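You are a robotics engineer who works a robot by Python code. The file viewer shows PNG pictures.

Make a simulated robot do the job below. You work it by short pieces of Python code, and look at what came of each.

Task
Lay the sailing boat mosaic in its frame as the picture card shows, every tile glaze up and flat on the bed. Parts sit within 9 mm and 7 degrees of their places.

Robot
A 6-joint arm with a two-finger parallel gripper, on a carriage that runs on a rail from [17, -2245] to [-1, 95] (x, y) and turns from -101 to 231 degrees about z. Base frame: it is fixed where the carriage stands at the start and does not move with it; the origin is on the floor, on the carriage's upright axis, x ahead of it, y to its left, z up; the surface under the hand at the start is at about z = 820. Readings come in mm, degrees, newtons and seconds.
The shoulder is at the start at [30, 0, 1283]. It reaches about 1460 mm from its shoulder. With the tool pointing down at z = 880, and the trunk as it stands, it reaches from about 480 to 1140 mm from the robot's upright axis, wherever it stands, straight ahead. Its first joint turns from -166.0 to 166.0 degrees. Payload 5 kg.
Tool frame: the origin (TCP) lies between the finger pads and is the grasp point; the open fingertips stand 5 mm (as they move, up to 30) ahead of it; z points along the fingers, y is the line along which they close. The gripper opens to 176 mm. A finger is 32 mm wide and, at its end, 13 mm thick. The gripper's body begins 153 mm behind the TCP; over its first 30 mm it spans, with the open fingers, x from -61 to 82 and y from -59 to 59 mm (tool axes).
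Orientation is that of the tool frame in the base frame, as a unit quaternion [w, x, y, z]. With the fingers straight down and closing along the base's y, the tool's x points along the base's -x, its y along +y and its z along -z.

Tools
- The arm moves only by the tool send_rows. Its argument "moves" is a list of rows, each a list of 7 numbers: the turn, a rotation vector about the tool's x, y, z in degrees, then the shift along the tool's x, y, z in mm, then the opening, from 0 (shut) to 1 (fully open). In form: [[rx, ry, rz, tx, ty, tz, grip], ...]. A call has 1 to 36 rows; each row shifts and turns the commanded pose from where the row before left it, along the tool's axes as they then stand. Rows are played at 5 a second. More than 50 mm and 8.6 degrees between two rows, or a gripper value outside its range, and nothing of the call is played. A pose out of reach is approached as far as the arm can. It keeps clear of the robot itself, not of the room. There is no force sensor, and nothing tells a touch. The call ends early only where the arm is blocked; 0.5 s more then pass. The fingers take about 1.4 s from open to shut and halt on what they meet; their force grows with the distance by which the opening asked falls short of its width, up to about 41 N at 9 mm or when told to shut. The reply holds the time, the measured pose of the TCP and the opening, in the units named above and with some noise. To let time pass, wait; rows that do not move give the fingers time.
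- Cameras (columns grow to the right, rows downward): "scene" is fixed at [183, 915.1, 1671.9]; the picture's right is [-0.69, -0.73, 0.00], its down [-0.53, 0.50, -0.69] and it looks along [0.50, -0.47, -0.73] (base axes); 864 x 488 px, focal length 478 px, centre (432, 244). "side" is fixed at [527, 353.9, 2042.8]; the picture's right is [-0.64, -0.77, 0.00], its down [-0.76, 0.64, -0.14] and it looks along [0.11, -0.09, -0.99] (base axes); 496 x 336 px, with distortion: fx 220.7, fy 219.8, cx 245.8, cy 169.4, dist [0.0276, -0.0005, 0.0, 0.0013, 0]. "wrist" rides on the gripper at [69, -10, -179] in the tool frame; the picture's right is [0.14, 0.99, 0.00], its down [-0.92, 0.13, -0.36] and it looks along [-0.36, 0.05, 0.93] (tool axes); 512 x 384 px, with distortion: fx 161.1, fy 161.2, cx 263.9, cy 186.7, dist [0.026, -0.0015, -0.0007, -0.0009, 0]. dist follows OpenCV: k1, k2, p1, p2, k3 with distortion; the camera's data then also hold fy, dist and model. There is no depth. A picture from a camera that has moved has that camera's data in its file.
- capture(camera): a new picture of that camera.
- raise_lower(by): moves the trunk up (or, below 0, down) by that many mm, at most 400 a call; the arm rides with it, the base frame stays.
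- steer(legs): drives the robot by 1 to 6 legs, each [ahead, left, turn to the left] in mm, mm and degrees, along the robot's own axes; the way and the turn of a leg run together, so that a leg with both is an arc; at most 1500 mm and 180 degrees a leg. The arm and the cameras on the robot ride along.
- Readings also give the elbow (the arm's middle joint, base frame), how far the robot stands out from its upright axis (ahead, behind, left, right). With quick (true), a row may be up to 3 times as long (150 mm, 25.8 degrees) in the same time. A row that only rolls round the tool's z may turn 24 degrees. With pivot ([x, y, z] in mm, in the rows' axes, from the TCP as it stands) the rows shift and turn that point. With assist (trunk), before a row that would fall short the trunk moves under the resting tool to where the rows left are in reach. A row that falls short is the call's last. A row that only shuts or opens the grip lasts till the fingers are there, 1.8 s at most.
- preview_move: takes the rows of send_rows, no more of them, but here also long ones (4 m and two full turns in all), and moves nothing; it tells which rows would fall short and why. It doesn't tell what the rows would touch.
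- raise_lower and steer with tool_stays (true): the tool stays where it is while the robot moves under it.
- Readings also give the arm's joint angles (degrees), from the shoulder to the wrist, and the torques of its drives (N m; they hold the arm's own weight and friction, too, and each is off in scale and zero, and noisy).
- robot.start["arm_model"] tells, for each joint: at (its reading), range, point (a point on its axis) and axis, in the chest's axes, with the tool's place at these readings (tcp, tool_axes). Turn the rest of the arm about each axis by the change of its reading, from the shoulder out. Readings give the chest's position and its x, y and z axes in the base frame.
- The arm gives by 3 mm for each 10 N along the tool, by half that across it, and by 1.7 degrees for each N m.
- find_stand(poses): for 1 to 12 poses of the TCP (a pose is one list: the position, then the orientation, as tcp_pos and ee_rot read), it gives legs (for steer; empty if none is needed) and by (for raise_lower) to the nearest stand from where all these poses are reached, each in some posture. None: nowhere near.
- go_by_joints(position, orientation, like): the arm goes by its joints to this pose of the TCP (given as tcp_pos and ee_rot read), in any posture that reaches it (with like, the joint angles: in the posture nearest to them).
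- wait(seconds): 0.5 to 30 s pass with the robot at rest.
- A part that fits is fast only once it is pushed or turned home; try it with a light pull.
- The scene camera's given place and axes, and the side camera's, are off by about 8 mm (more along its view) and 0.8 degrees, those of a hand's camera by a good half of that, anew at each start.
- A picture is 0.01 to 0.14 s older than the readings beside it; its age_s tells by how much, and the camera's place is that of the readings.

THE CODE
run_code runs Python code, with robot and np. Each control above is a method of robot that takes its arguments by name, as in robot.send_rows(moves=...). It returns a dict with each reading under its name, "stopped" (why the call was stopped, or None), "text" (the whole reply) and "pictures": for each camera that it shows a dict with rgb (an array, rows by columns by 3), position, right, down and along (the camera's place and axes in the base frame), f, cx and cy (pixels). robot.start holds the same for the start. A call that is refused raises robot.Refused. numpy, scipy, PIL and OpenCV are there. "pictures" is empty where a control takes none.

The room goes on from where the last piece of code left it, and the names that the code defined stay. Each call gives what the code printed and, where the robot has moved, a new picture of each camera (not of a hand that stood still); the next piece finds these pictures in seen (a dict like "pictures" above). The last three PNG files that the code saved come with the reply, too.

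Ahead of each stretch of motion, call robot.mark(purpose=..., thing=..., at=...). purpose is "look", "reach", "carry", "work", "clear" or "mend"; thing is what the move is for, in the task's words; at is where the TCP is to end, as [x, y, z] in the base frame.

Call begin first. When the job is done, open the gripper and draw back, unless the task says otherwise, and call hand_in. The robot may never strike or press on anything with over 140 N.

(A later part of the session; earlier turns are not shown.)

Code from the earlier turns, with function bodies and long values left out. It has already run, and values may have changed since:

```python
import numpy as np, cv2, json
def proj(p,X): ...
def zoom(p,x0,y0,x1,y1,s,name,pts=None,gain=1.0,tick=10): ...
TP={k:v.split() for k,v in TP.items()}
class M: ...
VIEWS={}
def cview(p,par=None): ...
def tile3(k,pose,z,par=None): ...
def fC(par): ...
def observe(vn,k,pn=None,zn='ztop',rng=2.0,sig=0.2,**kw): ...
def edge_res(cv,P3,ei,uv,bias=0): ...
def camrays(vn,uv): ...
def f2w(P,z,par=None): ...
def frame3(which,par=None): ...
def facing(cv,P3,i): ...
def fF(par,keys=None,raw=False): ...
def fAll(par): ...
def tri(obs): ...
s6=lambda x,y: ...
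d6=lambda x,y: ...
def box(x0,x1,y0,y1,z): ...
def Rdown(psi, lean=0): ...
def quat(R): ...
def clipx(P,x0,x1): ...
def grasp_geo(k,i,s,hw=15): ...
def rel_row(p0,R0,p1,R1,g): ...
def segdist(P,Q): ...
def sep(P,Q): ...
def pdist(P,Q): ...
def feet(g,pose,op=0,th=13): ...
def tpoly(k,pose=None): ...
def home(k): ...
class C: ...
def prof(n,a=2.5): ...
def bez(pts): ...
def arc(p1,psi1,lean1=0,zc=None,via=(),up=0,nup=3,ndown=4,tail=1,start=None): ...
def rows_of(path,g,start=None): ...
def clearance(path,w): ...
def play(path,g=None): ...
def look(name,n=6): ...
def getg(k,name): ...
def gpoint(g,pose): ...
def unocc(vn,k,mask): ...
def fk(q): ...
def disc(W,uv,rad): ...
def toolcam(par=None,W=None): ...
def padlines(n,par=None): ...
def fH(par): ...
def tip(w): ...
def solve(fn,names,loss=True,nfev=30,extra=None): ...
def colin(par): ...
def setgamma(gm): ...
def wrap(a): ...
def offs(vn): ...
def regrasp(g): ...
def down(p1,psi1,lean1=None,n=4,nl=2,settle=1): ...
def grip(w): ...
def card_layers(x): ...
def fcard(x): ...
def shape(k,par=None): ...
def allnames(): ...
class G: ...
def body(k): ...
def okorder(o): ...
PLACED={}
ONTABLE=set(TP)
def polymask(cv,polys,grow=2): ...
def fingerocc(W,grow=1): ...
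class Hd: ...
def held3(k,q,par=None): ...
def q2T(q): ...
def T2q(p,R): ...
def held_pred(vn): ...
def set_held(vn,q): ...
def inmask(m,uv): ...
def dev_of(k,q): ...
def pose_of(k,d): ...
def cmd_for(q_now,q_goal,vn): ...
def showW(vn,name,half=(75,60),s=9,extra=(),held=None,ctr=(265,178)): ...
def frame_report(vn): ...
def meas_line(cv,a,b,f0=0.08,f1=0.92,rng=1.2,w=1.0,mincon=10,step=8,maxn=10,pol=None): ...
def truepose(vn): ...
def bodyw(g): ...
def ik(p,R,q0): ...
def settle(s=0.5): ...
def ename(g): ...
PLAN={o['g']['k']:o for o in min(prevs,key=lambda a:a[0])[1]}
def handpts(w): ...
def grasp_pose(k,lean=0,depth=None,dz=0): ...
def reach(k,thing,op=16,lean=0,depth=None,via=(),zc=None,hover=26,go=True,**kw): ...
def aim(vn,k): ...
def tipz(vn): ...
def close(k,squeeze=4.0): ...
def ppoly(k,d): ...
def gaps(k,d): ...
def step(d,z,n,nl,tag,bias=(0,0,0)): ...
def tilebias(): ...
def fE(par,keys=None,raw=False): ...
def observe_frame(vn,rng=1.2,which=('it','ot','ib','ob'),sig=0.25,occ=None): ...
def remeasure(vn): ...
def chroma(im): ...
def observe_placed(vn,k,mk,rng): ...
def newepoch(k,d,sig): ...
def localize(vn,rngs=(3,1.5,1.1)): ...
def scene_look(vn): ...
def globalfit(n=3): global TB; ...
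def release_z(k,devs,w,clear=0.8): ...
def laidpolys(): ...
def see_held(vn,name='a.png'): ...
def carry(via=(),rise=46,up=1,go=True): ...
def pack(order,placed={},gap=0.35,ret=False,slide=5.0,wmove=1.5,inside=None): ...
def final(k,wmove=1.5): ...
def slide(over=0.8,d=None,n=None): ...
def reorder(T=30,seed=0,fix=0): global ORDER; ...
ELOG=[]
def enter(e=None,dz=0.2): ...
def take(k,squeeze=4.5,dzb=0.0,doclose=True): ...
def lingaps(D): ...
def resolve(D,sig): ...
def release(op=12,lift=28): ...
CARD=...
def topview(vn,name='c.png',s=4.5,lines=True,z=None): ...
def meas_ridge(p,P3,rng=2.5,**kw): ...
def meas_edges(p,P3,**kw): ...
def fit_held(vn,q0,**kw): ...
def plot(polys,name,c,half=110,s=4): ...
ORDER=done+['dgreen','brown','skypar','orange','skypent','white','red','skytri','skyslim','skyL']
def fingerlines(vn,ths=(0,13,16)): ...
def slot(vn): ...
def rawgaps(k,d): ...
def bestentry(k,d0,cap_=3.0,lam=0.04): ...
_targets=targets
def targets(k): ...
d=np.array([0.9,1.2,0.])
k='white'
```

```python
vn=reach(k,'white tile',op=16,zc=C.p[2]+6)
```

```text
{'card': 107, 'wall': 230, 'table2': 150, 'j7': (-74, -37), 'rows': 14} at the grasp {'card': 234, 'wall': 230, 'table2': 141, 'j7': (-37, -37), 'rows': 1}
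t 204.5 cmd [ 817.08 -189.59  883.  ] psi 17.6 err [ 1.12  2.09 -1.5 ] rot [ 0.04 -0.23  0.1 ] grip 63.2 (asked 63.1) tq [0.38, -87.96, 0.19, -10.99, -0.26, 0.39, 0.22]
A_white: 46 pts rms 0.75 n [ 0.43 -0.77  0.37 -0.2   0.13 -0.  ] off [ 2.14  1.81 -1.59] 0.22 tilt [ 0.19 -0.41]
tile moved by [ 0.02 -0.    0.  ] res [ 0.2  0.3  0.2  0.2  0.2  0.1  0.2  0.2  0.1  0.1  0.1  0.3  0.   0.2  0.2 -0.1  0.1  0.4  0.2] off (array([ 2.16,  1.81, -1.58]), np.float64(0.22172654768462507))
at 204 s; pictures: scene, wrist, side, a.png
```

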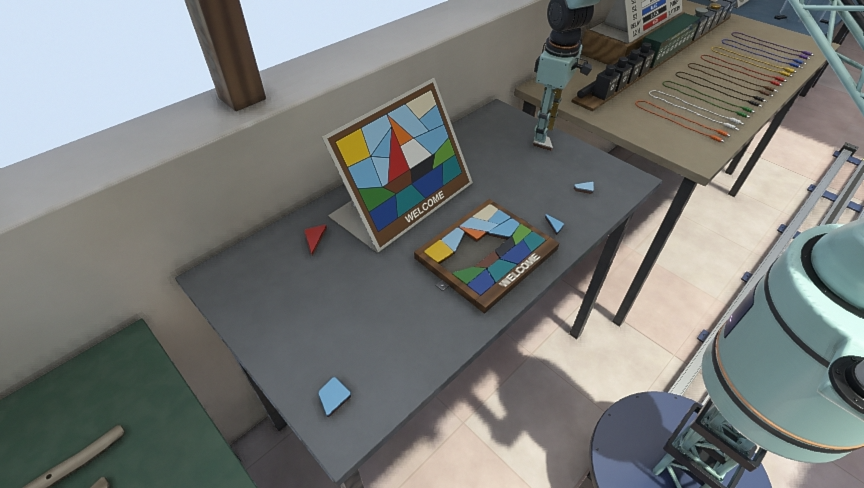

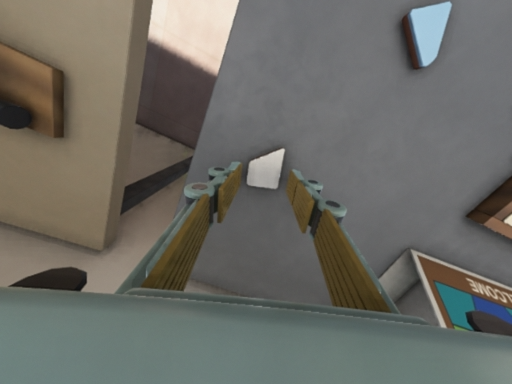

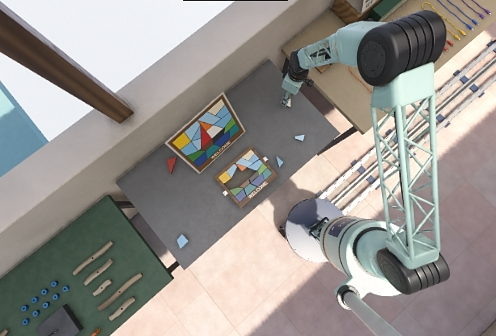

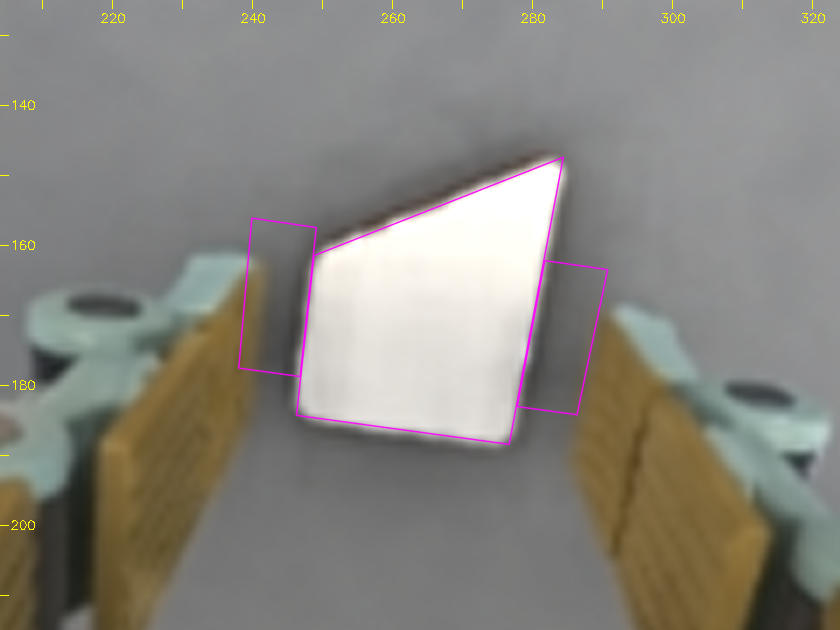

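```python
take('white')
```

```text
t 205.5 cmd [ 814.94 -191.4   858.57] psi 17.4 err [ 1.46  1.4  -1.27] rot [ 0.03 -0.23  0.32] grip 63.2 (asked 63.1) tq [-1.0, -89.27, -0.23, -11.49, -0.26, 0.18, 0.22]
B_white: 27 pts rms 0.89 n [-0.92 -0.95  0.95 -0.1   0.02 -0.09] off [ 1.92  1.17 -1.16] 0.42 tilt [ 0.13 -0.35]
at the grasp: error (tool axes) [ 0.61 -0.54 -0.42] yaw 0.2 depth 4.08
t 206.3 cmd [ 814.94 -191.4   858.57] psi 17.4 err [ 0.56  1.3  -1.07] rot [-0.08 -0.24  0.32] grip 47.0 (asked 41.6) tq [-0.85, -87.37, 0.63, -10.21, -0.32, 0.07, 0.34]
width model 47.1 read 47.0
shifted by [ 0.42 -0.46  0.21] held 11 pts, edges [0.01, 0.09, 0.01, None] bias [0.39 0.35] rms 0.07 pad [ 0.01 -0.02] depth 3.51
at 206 s; pictures: scene, wrist, side, a.png
```

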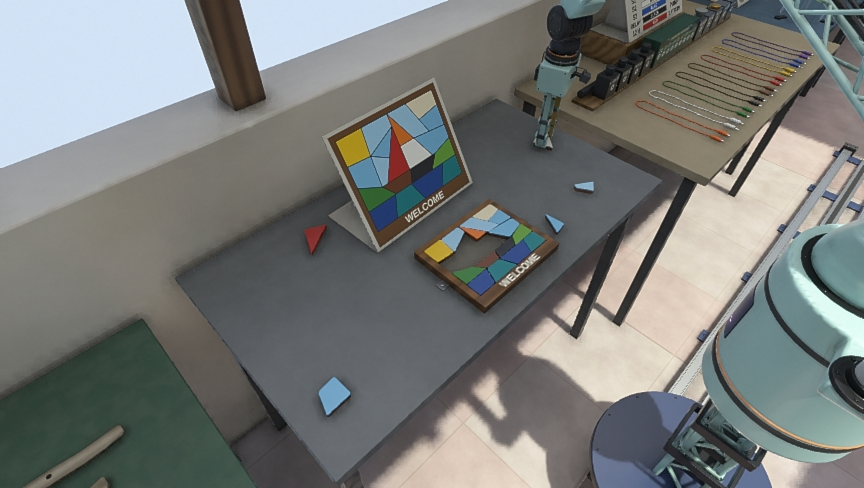

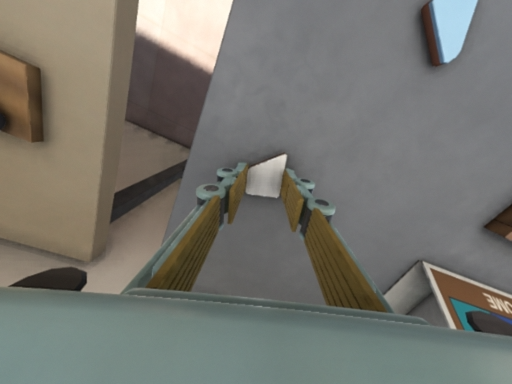

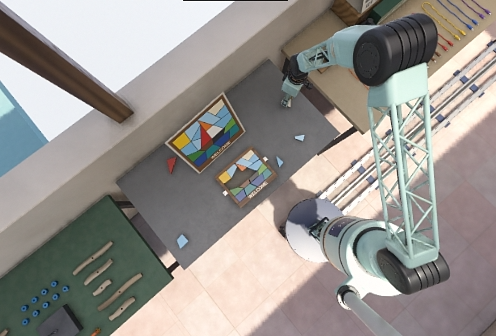

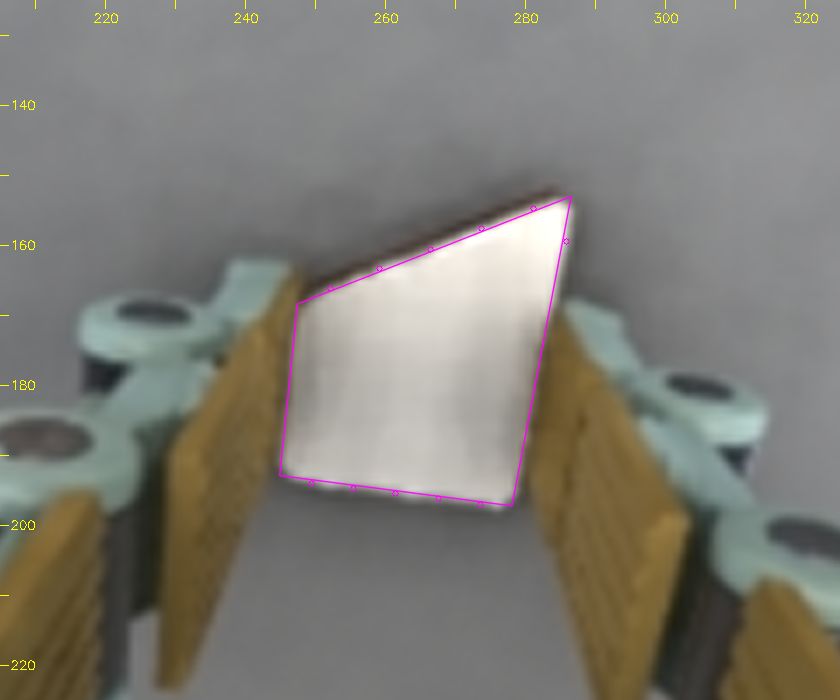

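```python
def targets(k):
    _targets(k); Hd.e=bestentry(k,Hd.d,cap_=2.8,lam=0.04)
carry(via=[(690,0)])
```

```text
entry clearances {'white': 2.3, 'red': 2.8, 'skytri': 2.8, 'skyslim': 2.8, 'skyL': 2.2}
final [0.65 0.92 0.37] {'black': 1.7, 'brown': 3.6, 'skypar': 2.1, 'orange': 3.0, 'skypent': 0.4} entry [-2.03  1.58  0.37] {'black': 2.4, 'brown': 4.1, 'skypar': 4.1, 'orange': 2.3, 'skypent': 2.4} pushes {}
entry [-2.99  1.32  0.63] {'black': 2.5, 'brown': 3.6, 'skypar': 5.2, 'orange': 2.5, 'skypent': 3.1}
release z 848.6059680567982
{'card': 118, 'wall': 232, 'table2': 149, 'j7': (-76, -37), 'rows': 16}
t 209.6 cmd [643.78 256.06 888.18] psi 91.2 err [-3.68  2.14 -1.88] rot [0.   0.   0.28] grip 47.0 (asked 41.6) tq [-1.95, -72.83, 0.89, -5.16, -0.8, 0.41, 0.63]
H_white: 74 pts rms 0.81 n [ 0.45 -1.45 -0.98 -0.13 -0.2  -0.  ] off [-2.06  0.31 -1.74] 0.27 tilt [ 0.23 -0.09]
  slip [ 0.01 -0.14  0.02] held 11 pts, edges [0.01, 0.06, 0.01, None] bias [0.34 0.35] rms 0.08 pad [ 0.01 -0.04]
  dev [-3.61  0.28  0.56] gaps {'black': 1.4, 'brown': 2.6, 'skypar': 6.2, 'orange': 3.5, 'skypent': 4.2} top z 859.86 release z 848.61
at 210 s; pictures: scene, wrist, side, a.png
```

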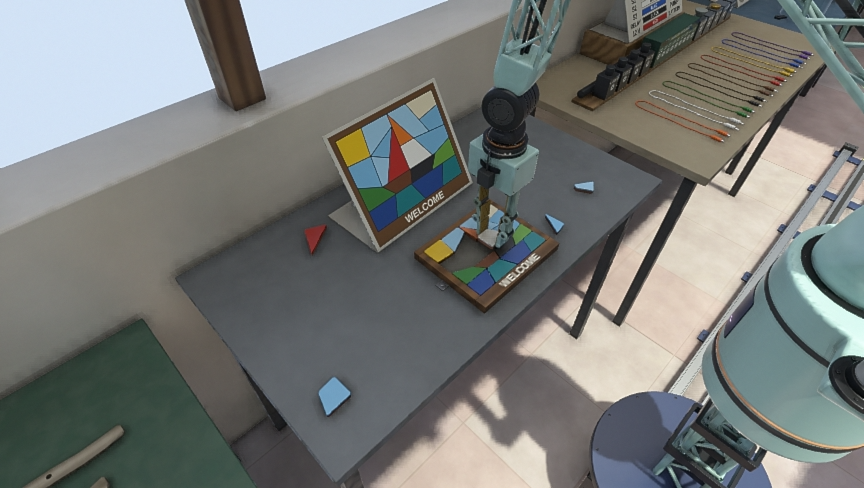

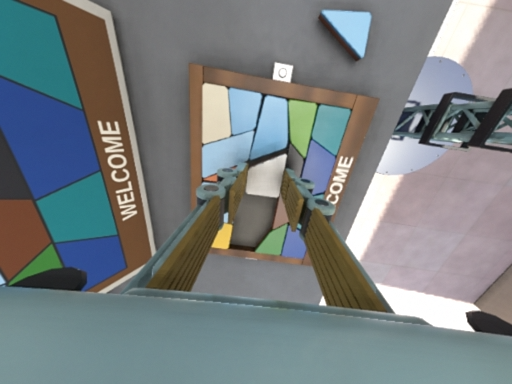

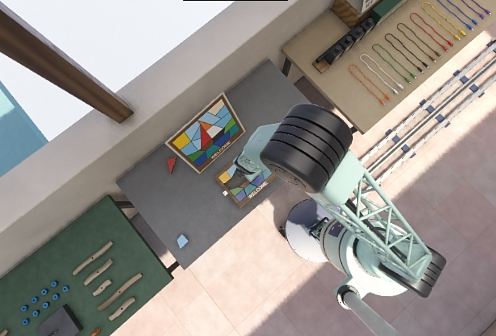

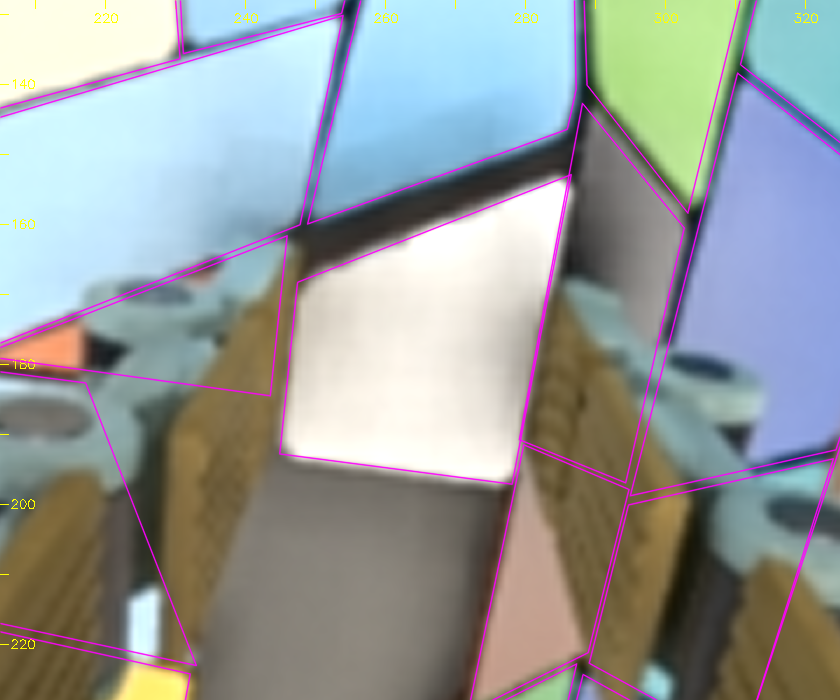

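```python
def enter(e=None,dz=0.2):
    e=Hd.e if e is None else np.array(e,float); o=offs(Hd.vn)[0]
    pred=np.array([0.62*o[0]-0.25,0.8*o[1]-0.2,0.3*(o[2]-1.0)-0.28]); p0=C.p.copy()
    dd=step(e,Hd.z+dz,3,2,'I',bias=o-pred); ELOG.append((Hd.k,C.p-p0,o,offs(Hd.vn)[0],pred))
    assert abs(Hd.q[3]-Hd.z)<2.5, 'height off'
    return dd
enter([-3.6,1.3,0.5])
```

```text
step [  0.48   0.26 -11.69] -0.12
t 210.6 cmd [644.26 256.32 876.49] psi 91.1 err [-2.96  1.68 -0.89] rot [0.   0.   0.23] grip 47.0 (asked 41.6) tq [-0.77, -71.71, 0.51, -5.81, -0.26, -0.19, 0.15]
I_white: 70 pts rms 0.78 n [ 0.37 -0.55 -0.69 -0.18 -0.17  0.04] off [-1.65 -0.21 -1.03] 0.32 tilt [ 0.2  -0.12]
  slip [-0.02  0.04 -0.01] held 11 pts, edges [-0.0, 0.14, -0.0, None] bias [0.32 0.35] rms 0.08 pad [ 0.03 -0.03]
  dev [-3.38  1.15  0.52] gaps {'black': 2.2, 'brown': 3.5, 'skypar': 5.6, 'orange': 2.7, 'skypent': 3.6} top z 848.87 release z 848.61
missed by [ 0.22 -0.15  0.02] 0.07
at 211 s; pictures: scene, wrist, side, a.png
```

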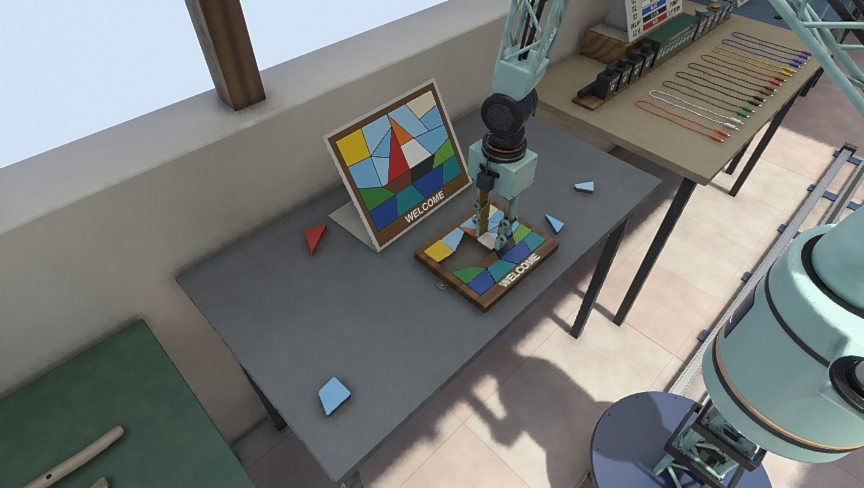

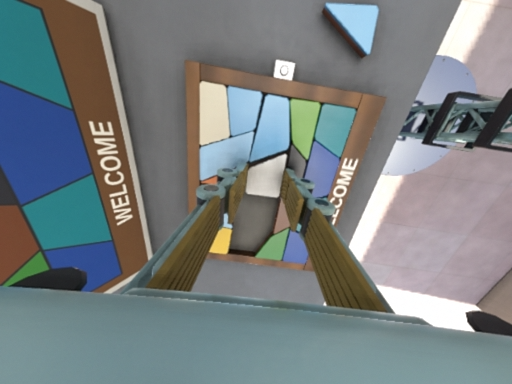

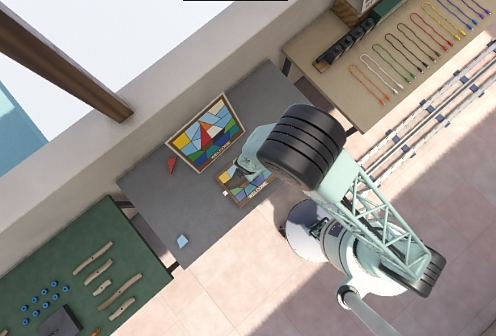

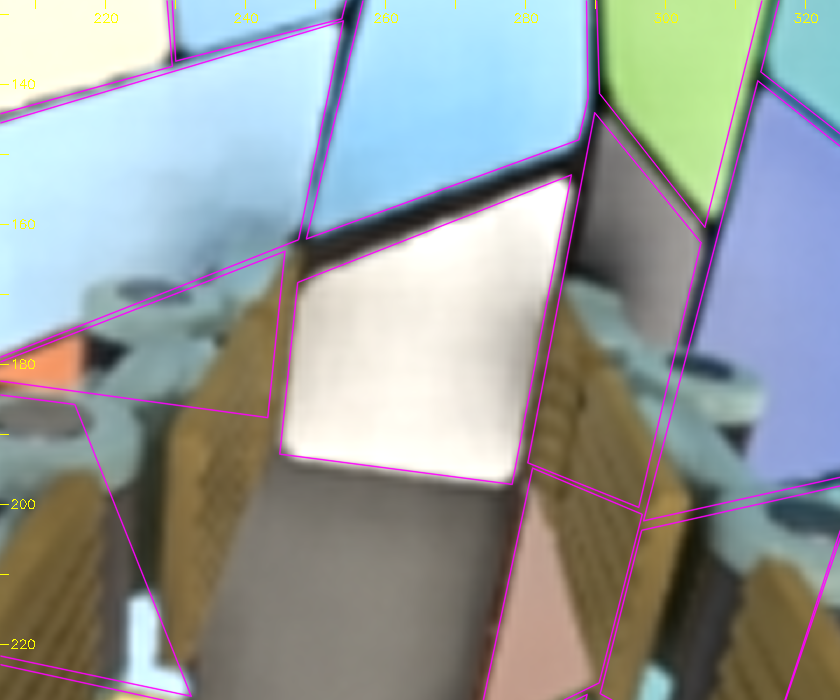

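```python
d=np.array([1.4,0.4,0.1]); print(gaps(k,d)); slide(over=0.8,d=d)
```

```text
{'black': 0.8, 'brown': 3.6, 'skypar': 1.7, 'orange': 3.3, 'skypent': 0.3}
step [-0.85 -5.6   0.  ] -0.81
t 211.2 cmd [643.42 250.71 876.49] psi 90.3 err [-3.22  1.49 -0.89] rot [ 0.16 -0.16  0.47] grip 47.0 (asked 41.6) tq [-0.03, -68.3, 0.29, -3.59, -1.43, 0.27, 1.13]
J_white: 71 pts rms 0.76 n [ 0.39 -2.7   0.61 -0.06 -0.15  0.01] off [-1.5   0.12 -0.97] 0.25 tilt [ 0.33 -0.05]
  slip [-0.01  0.19 -0.08] held 11 pts, edges [-0.02, 0.17, -0.02, None] bias [0.22 0.35] rms 0.06 pad [0.04 0.04]
  dev [1.69 0.42 0.02] gaps {'black': 0.7, 'brown': 3.8, 'skypar': 1.5, 'orange': 3.2, 'skypent': 0.2} top z 848.94 release z 848.61
missed by [-0.51  0.14 -0.08] 0.07
at 211 s; pictures: scene, wrist, side, a.png
```

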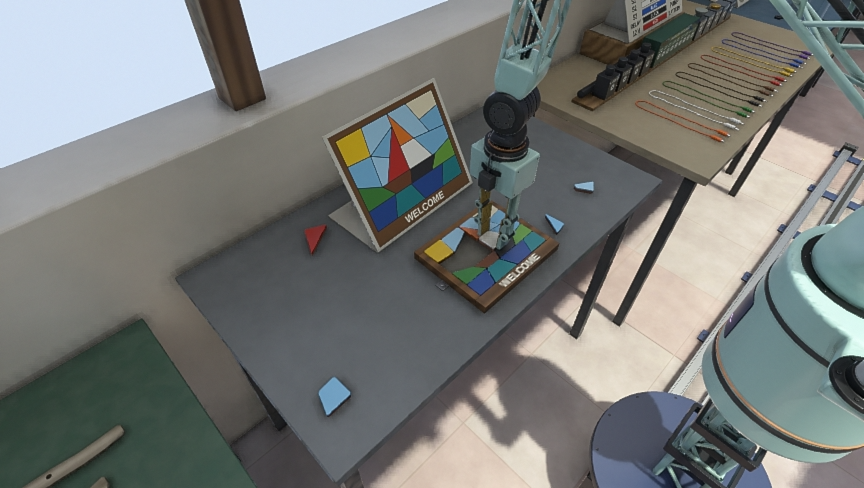

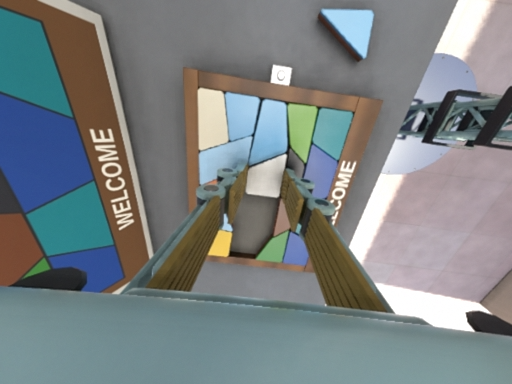

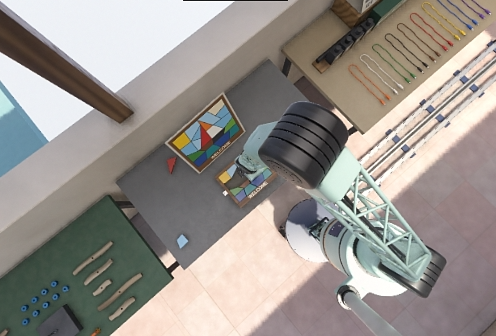

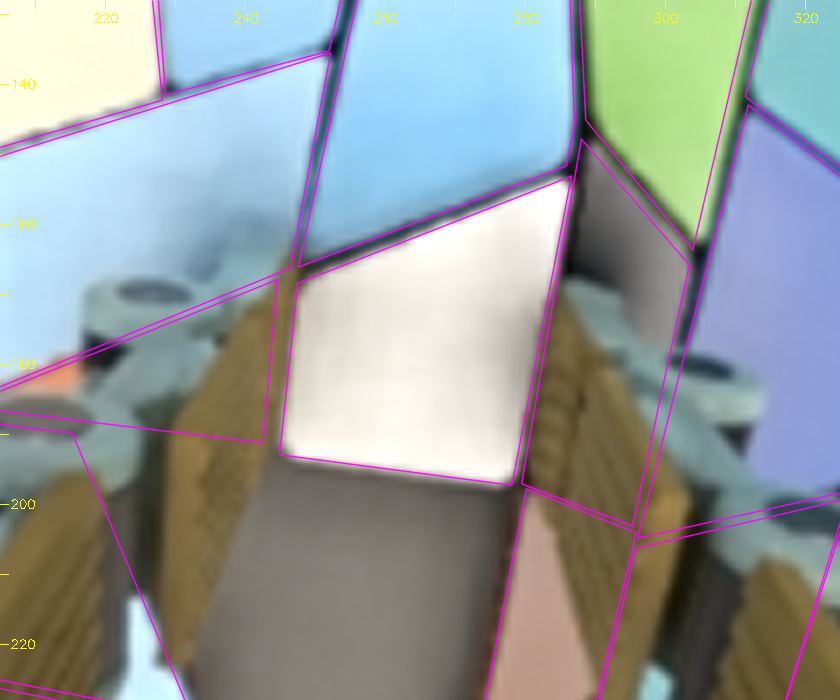

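```python
release()
import itertools
done=[j for j in ORDER if j in PLACED]; rest=[j for j in ORDER if j not in PLACED]
res=[]
for o in itertools.permutations(rest):
    f,s=pack(done+list(o),PLACED,wmove=50,ret=True); res.append((round(f,1),{j:round(float(s[j][2]),1) for j in o}))
for r_ in sorted(res,key=lambda a:a[0])[:14]: print(r_)
k='red'
for ps in (124,-56):
    for ln in (-10,-6,0,6,10):
        PLAN[k]['psi']=ps; p1,p_=grasp_pose(k,ln); print(ps,ln,clearance([(p1+[0,0,z],p_,ln) for z in(0,15,30,45)],63),Rdown(p_,ln)[:,2].round(2))
```

```text
t 213.1 cmd [643.42 250.71 904.49] psi 90.3 err [-1.62  0.19 -1.89] rot [ 0.   -0.16  0.23] grip 59.1 (asked 59.0) tq [-1.12, -71.72, 0.22, -5.07, -0.45, 0.31, 0.2]
R_white: 81 pts rms 0.72 n [ 0.77 -1.3  -0.57 -0.11 -0.19 -0.02] off [ 0.08 -0.48 -1.94] 0.25 tilt [ 0.19 -0.19]
white lies at [1.76 0.42 0.06] {'lgreen': 6.9, 'black': 0.8, 'brown': 3.8, 'skypar': 1.5, 'orange': 3.3, 'skypent': 0.0}
(-68.4, {'red': 2.8, 'skytri': 2.8, 'skyslim': 2.8, 'skyL': 2.2})
(-68.4, {'red': 2.8, 'skytri': 2.8, 'skyL': 2.4, 'skyslim': 2.8})
(-68.4, {'red': 2.8, 'skyL': 2.4, 'skytri': 2.8, 'skyslim': 2.8})
(-68.4, {'skyL': 2.4, 'red': 2.8, 'skytri': 2.8, 'skyslim': 2.8})
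(-68.3, {'red': 2.8, 'skyL': 2.7, 'skyslim': 2.8, 'skytri': 2.3})
(-68.3, {'skyL': 2.7, 'red': 2.8, 'skyslim': 2.8, 'skytri': 2.3})
(-68.3, {'skyL': 2.7, 'skyslim': 2.8, 'skytri': 2.8, 'red': 2.2})
(-67.7, {'skytri': 2.8, 'red': 2.2, 'skyslim': 2.2, 'skyL': 2.2})
(-67.7, {'skyL': 2.7, 'skyslim': 2.8, 'red': 2.2, 'skytri': 2.2})
(-67.6, {'red': 2.8, 'skyslim': 2.8, 'skytri': 2.1, 'skyL': 2.2})
(-67.6, {'red': 2.8, 'skyslim': 2.8, 'skyL': 2.2, 'skytri': 2.1})
(-66.8, {'skytri': 2.8, 'skyL': 2.4, 'skyslim': 2.2, 'red': 1.8})
(-66.8, {'skyL': 2.4, 'skytri': 2.8, 'skyslim': 2.2, 'red': 1.8})
(-66.7, {'skytri': 2.8, 'red': 1.8, 'skyL': 2.4, 'skyslim': 2.2})
124 -10 {'card': -2, 'wall': 14, 'table2': 842, 'j7': (-98, -98), 'rows': 4} [-0.1   0.14 -0.98]
124 -6 {'card': -2, 'wall': 23, 'table2': 854, 'j7': (-98, -98), 'rows': 4} [-0.06  0.09 -0.99]
124 0 {'card': 0, 'wall': 37, 'table2': 873, 'j7': (-98, -98), 'rows': 4} [ 0.  0. -1.]
124 6 {'card': 16, 'wall': 49, 'table2': 892, 'j7': (-98, -98), 'rows': 4} [ 0.06 -0.09 -0.99]
124 10 {'card': 27, 'wall': 56, 'table2': 896, 'j7': (-98, -98), 'rows': 4} [ 0.1  -0.14 -0.98]
-56 -10 {'card': 27, 'wall': 61, 'table2': 896, 'j7': (82, 82), 'rows': 4} [ 0.1  -0.14 -0.98]
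-56 -6 {'card': 16, 'wall': 57, 'table2': 894, 'j7': (82, 82), 'rows': 4} [ 0.06 -0.09 -0.99]
-56 0 {'card': 0, 'wall': 46, 'table2': 890, 'j7': (82, 82), 'rows': 4} [ 0.  0. -1.]
-56 6 {'card': -2, 'wall': 31, 'table2': 873, 'j7': (82, 82), 'rows': 4} [-0.06  0.09 -0.99]
-56 10 {'card': -2, 'wall': 22, 'table2': 863, 'j7': (82, 82), 'rows': 4} [-0.1   0.14 -0.98]
at 213 s; pictures: scene, wrist, side, b.png
```

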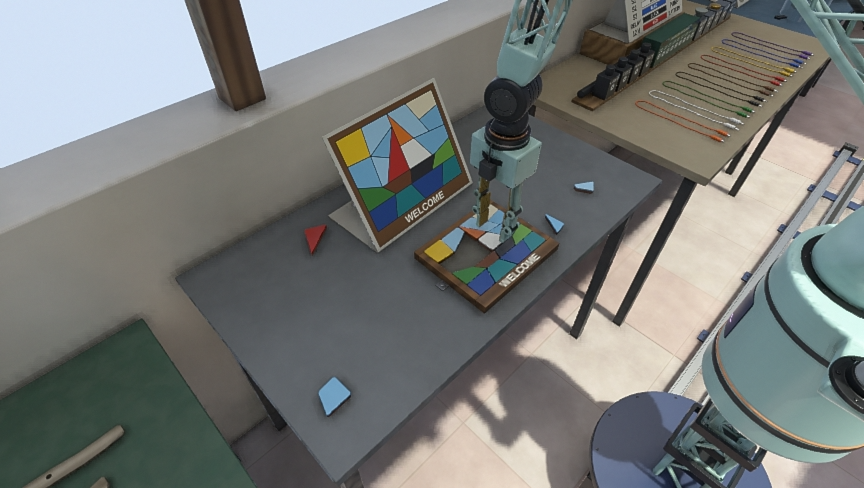

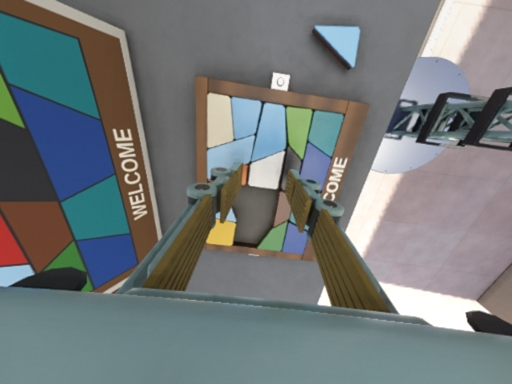

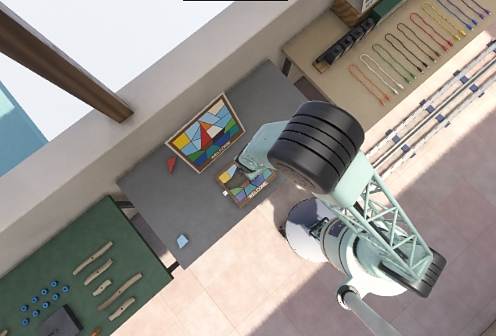

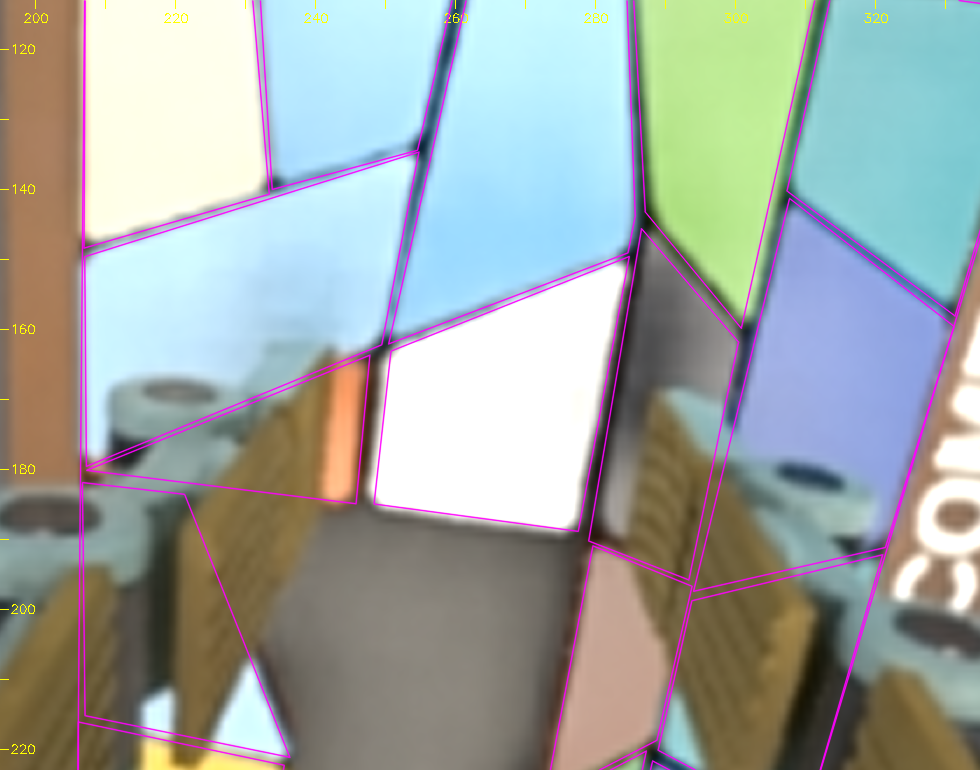

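```python
ORDER=done+['red','skytri','skyL','skyslim']
k='red'; PLAN[k]['psi']=-56; PLAN[k]['psi2']=147
for via in ([(720,600)],[(760,620)],[(700,560)]):
    pa=reach(k,'red tile',op=16,lean=-8,depth=4.3,via=via,zc=C.p[2]+8,go=False)
pa=reach(k,'red tile',op=16,lean=-8,depth=4.3,via=[(740,620)],zc=C.p[2]+8,go=False)
print([clearance([a],63)['card'] for a in pa])
r=robot.preview_move(moves=rows_of(pa+[(pa[-1][0]-[0,0,26],*pa[-1][1:])],np.full(len(pa)+1,0.35))); print(r['text'])
Hp=handpts(63); p_,ps_,l_=pa[-1]; X=p_-[0,0,26]+Hp@Rdown(ps_,l_).T; m=(X[:,2]>1000)&(X[:,2]<1130)
plot([(tile3(j,M.par['t_'+j],0),'blue') for j in ONTABLE]+[(frame3('ot'),'brown'),(CARD,'green'),(np.array([a[0] for a in pa+pa[::-1]]),'gray')]+[(F,'red') for F in feet(PLAN[k]['g'],M.par['t_'+k],op=8)]+[(np.array([x,x+1]),'black') for x in X[m]],'c.png',[850,500],half=280,s=2)
```

```text
{'card': 17, 'wall': 60, 'table2': 600, 'j7': (-74, 82), 'rows': 22} at the grasp {'card': 23, 'wall': 60, 'table2': 895, 'j7': (82, 82), 'rows': 1}
{'card': 20, 'wall': 60, 'table2': 600, 'j7': (-74, 82), 'rows': 22} at the grasp {'card': 23, 'wall': 60, 'table2': 895, 'j7': (82, 82), 'rows': 1}
{'card': 7, 'wall': 60, 'table2': 600, 'j7': (-74, 82), 'rows': 22} at the grasp {'card': 23, 'wall': 60, 'table2': 895, 'j7': (82, 82), 'rows': 1}
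{'card': 22, 'wall': 60, 'table2': 600, 'j7': (-74, 82), 'rows': 22} at the grasp {'card': 23, 'wall': 60, 'table2': 895, 'j7': (82, 82), 'rows': 1}
[140, 136, 127, 118, 109, 100, 91, 81, 71, 60, 48, 35, 26, 27, 22, 26, 31, 34, 25, 22, 22, 22]
every row is in reach
at 213 s; pictures: scene, wrist, side, c.png
```

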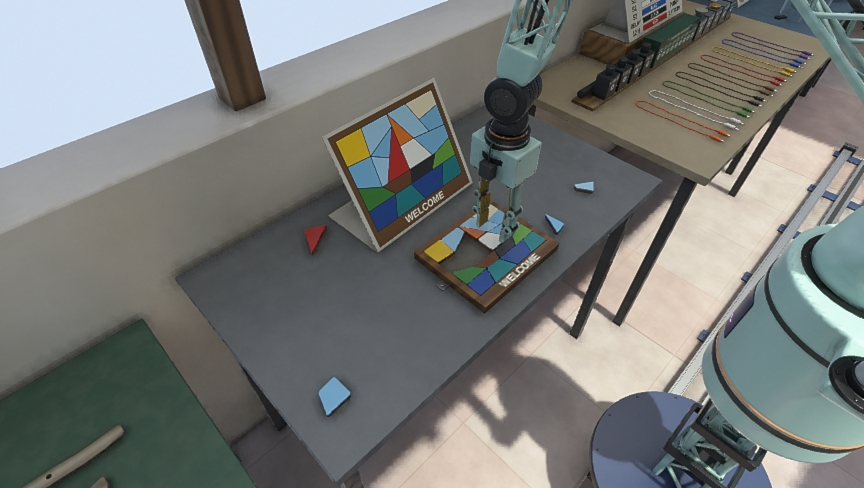

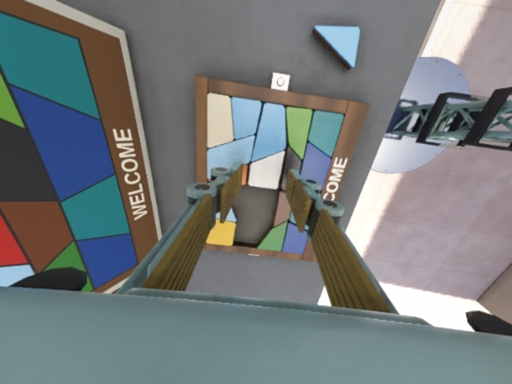

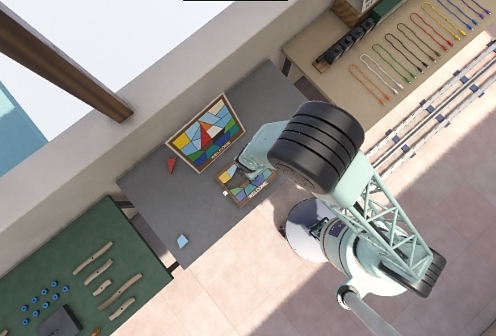

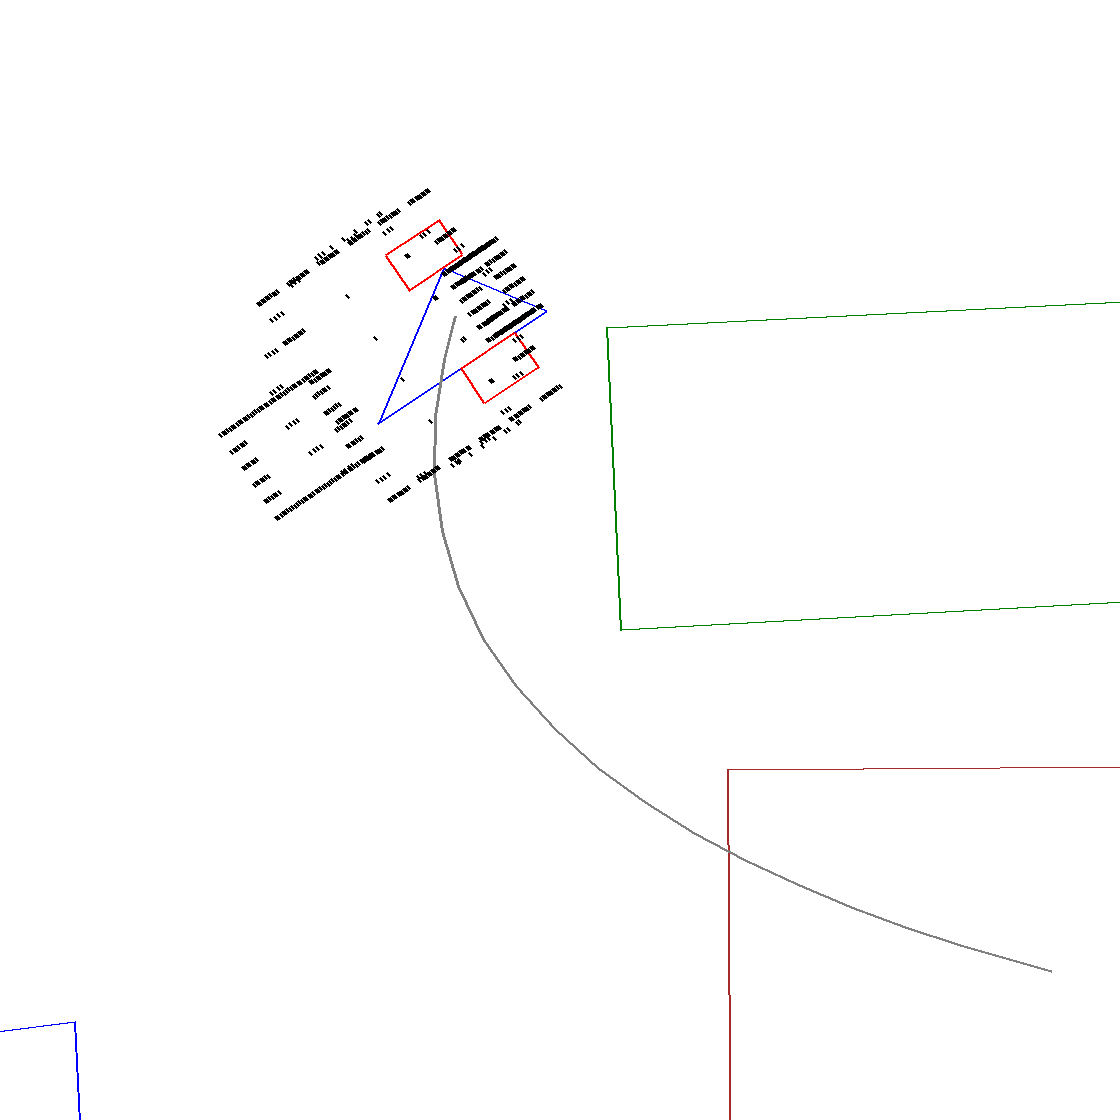

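```python
vn=reach(k,'red tile',op=18,lean=-8,depth=4.3,via=[(720,670)],zc=C.p[2]+8)
cv=cview(VIEWS[vn]); showpts=list(proj(cv,np.linspace(CARD[3],CARD[0],14)))
zoom(VIEWS[vn],60,60,400,330,3,'b.png',showpts,gain=1.1); print(C.r['joint angles'])
```

```text
{'card': 22, 'wall': 60, 'table2': 601, 'j7': (-74, 82), 'rows': 22} at the grasp {'card': 23, 'wall': 60, 'table2': 894, 'j7': (82, 82), 'rows': 1}
t 217.7 cmd [971.8  552.47 882.91] psi -56.2 err [-2.9   1.53 -1.01] rot [-0.09  0.12 -0.03] grip 65.1 (asked 65.2) tq [-1.39, -101.31, 1.55, -17.81, -0.85, 0.33, 0.49]
A_red: 60 pts rms 0.84 n [1.5  0.17 0.21 0.01 0.03 0.04] off [-0.25  2.33 -0.49] -0.01 tilt [0.01 0.  ]
tile moved by [ 0.01 -0.01 -0.01] res [-0.2 -0.  -0.2 -0.2  0.2  0.1  0.  -0.   0.1  0.3  0.1 -0.  -0.1 -0.1 -0.2] off (array([-0.25,  2.32, -0.49]), np.float64(-0.006573337759164133))
[-28.7, 71.9, 0.0, 52.7, -9.7, 55.1, 90.4]
at 218 s; pictures: scene, wrist, side, a.png, b.png
```

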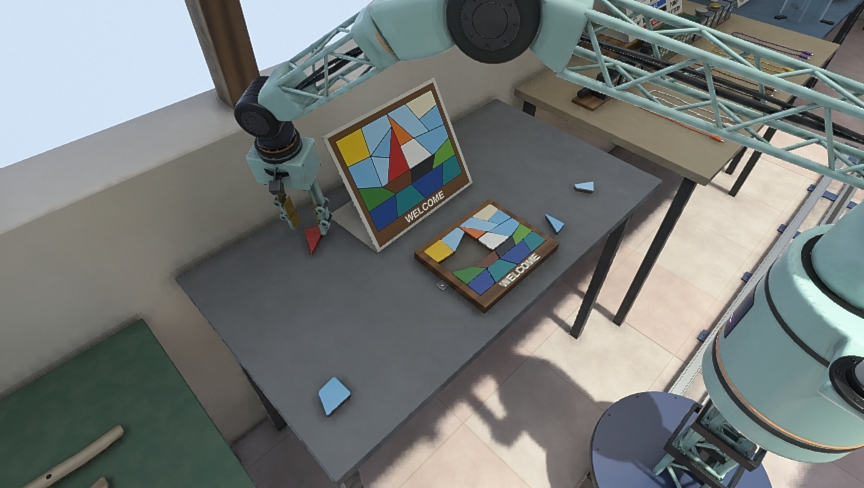

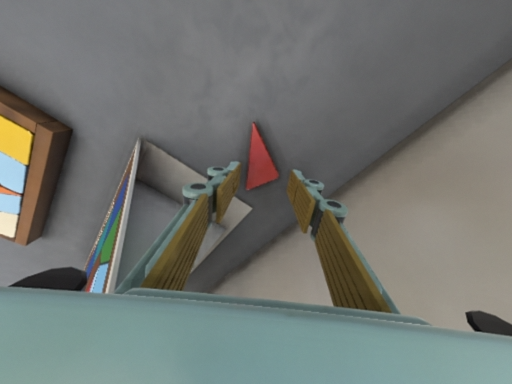

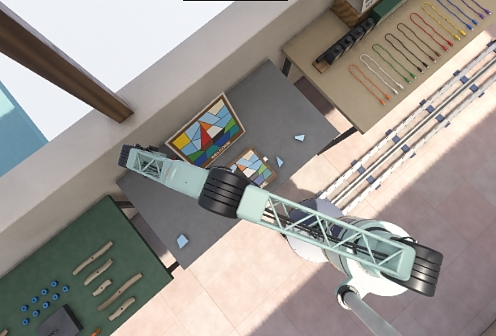

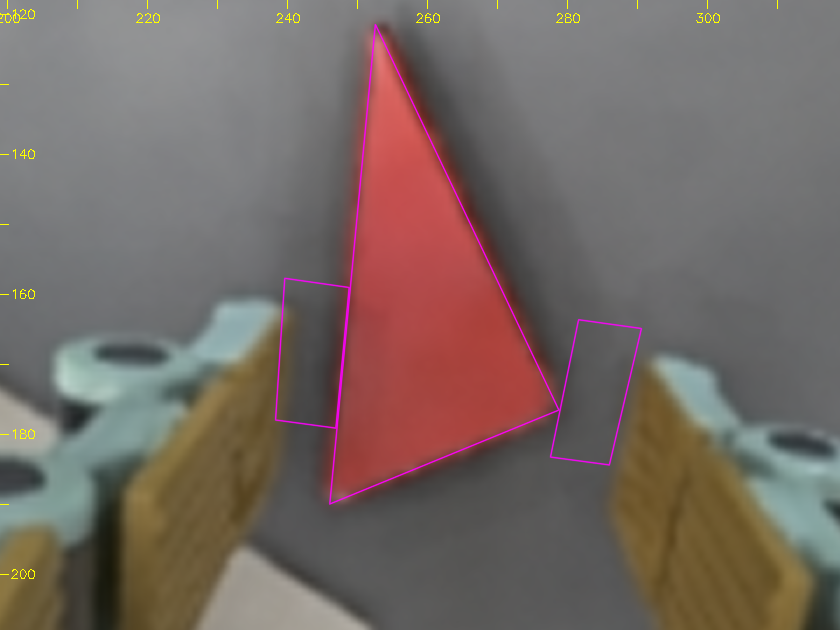

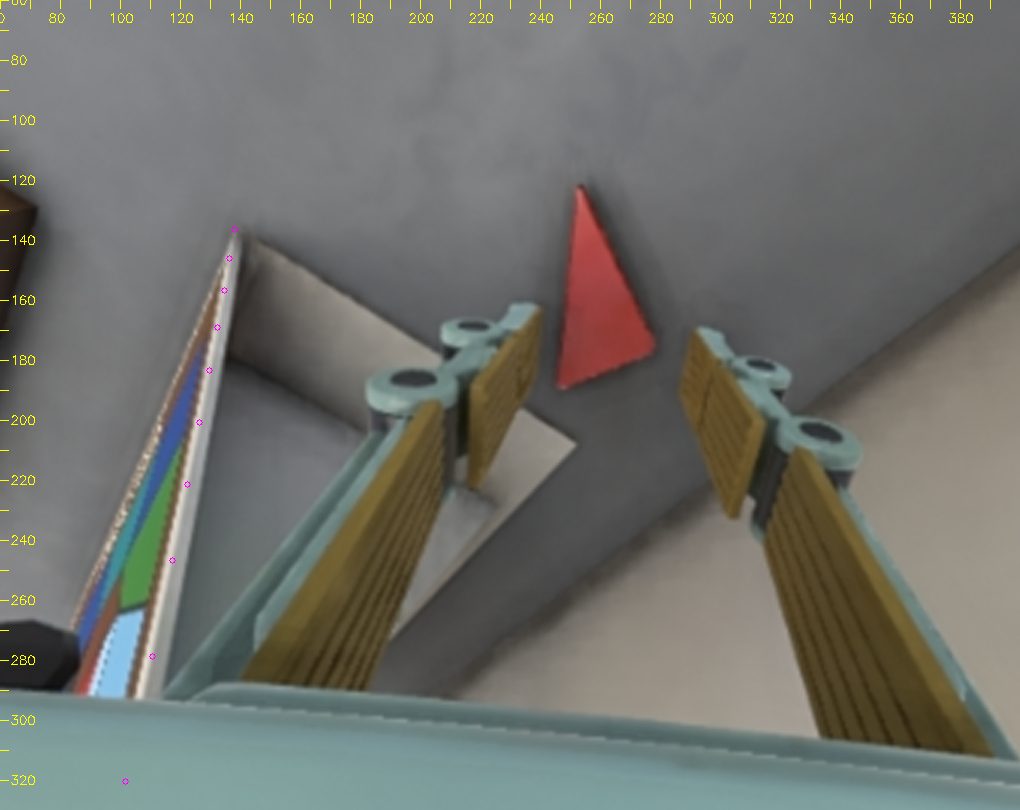

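```python
take('red',squeeze=5)
```

```text
t 218.9 cmd [972.06 550.13 857.39] psi -56.2 err [-2.06  0.67 -0.79] rot [0.   0.08 0.24] grip 65.1 (asked 65.2) tq [-0.29, -102.45, -0.28, -18.15, -0.7, 0.09, 0.44]
B_red: 53 pts rms 0.68 n [ 0.26  0.48 -0.16 -0.1  -0.02  0.03] off [ 0.12  2.27 -0.99] 0.14 tilt [-0.05 -0.11]
at the grasp: error (tool axes) [-0.13  0.23  0.53] yaw 0.15 depth 4.81
t 219.7 cmd [972.06 550.13 857.39] psi -56.2 err [-2.06  0.67 -0.89] rot [0.   0.08 0.24] grip 45.6 (asked 41.2) tq [-1.25, -104.07, -1.32, -17.03, -0.8, 0.29, 0.45]
width model 47.23 read 45.6
shifted by [0.61 0.74 0.04] held 26 pts, edges [-0.17, 0.02, 0.07] bias [0.2  0.47] rms 0.25 pad [0.17 0.11] depth 4.87
at 220 s; pictures: scene, wrist, side, a.png
```

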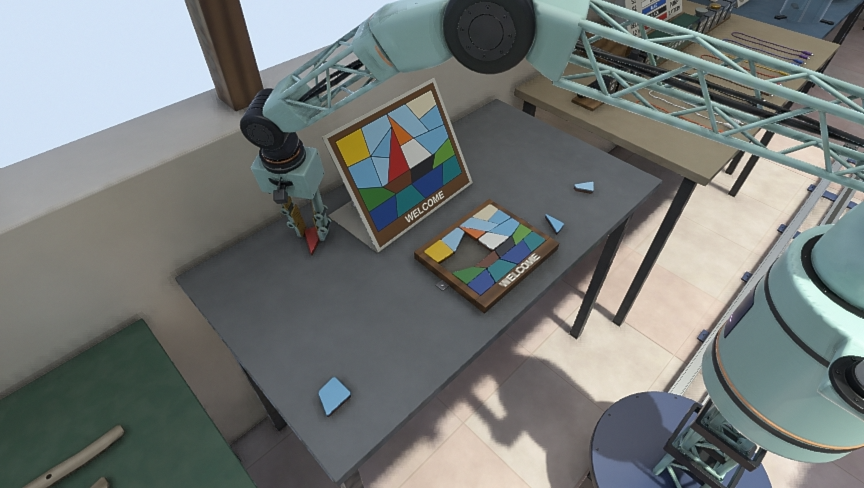

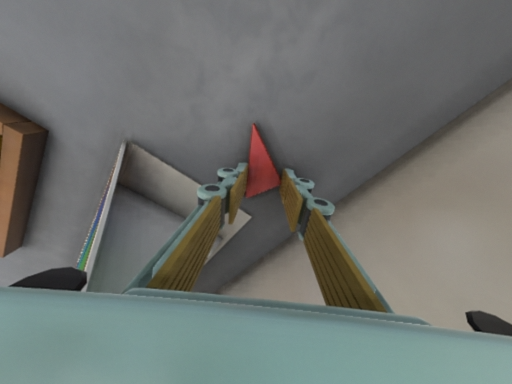

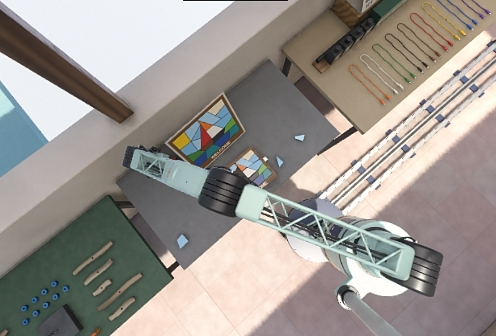

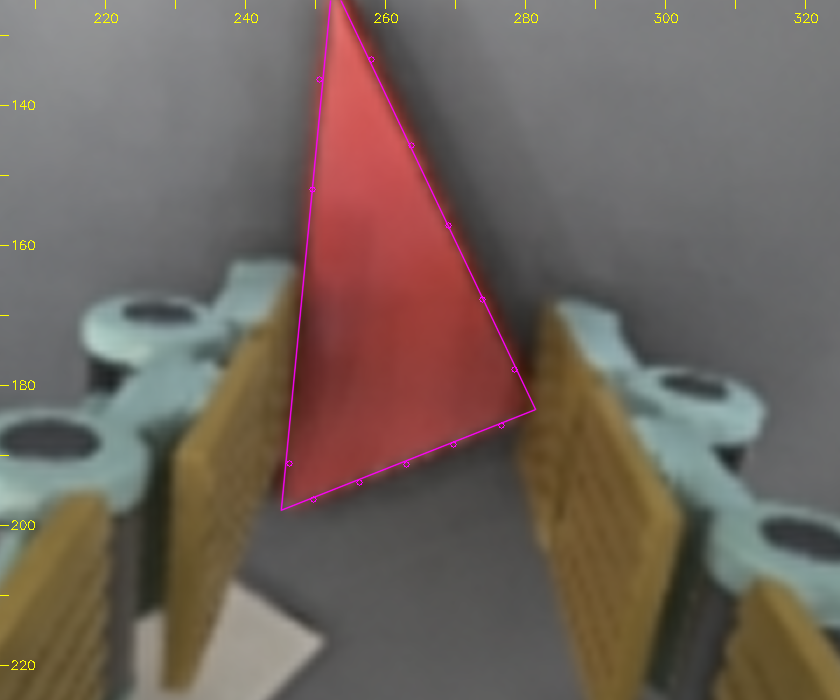

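```python
_handpts=handpts
def handpts(w):
    P=_handpts(w)
    if Hd.k: P=np.vstack([P,np.c_[body(Hd.k),np.zeros(len(TP[Hd.k]))]@Hd.R.T+Hd.p])
    return P
pa=carry(via=[(690,670)],go=False); print([clearance([a],46)['card'] for a in pa])
r=robot.preview_move(moves=rows_of(pa,np.full(len(pa),C.g))); print(r['text'])
```

```text
entry clearances {'red': 2.8, 'skytri': 2.8, 'skyL': 2.4, 'skyslim': 2.8}
final [ 1.55 -2.5   0.1 ] {'skyTL': 5.8, 'black': -0.8, 'brown': 0.3, 'orange': 0.4, 'white': 1.2} entry [-0.9  -0.05  0.1 ] {'skyTL': 2.5, 'black': 2.4, 'brown': 2.8, 'orange': 2.8, 'white': 3.6} pushes {}
entry [-1.67  0.06 -0.3 ] {'skyTL': 2.6, 'black': 3.2, 'brown': 2.7, 'orange': 2.9, 'white': 4.2}
release z 852.1799945967886
{'card': 20, 'wall': 60, 'table2': 638, 'j7': (-128, 82), 'rows': 30}
[20, 20, 28, 39, 43, 44, 46, 49, 51, 54, 59, 63, 68, 72, 78, 82, 88, 95, 104, 113, 119, 124, 130, 130, 129, 127, 126, 124, 124, 124]
every row is in reach
at 220 s; pictures: scene, wrist, side
```

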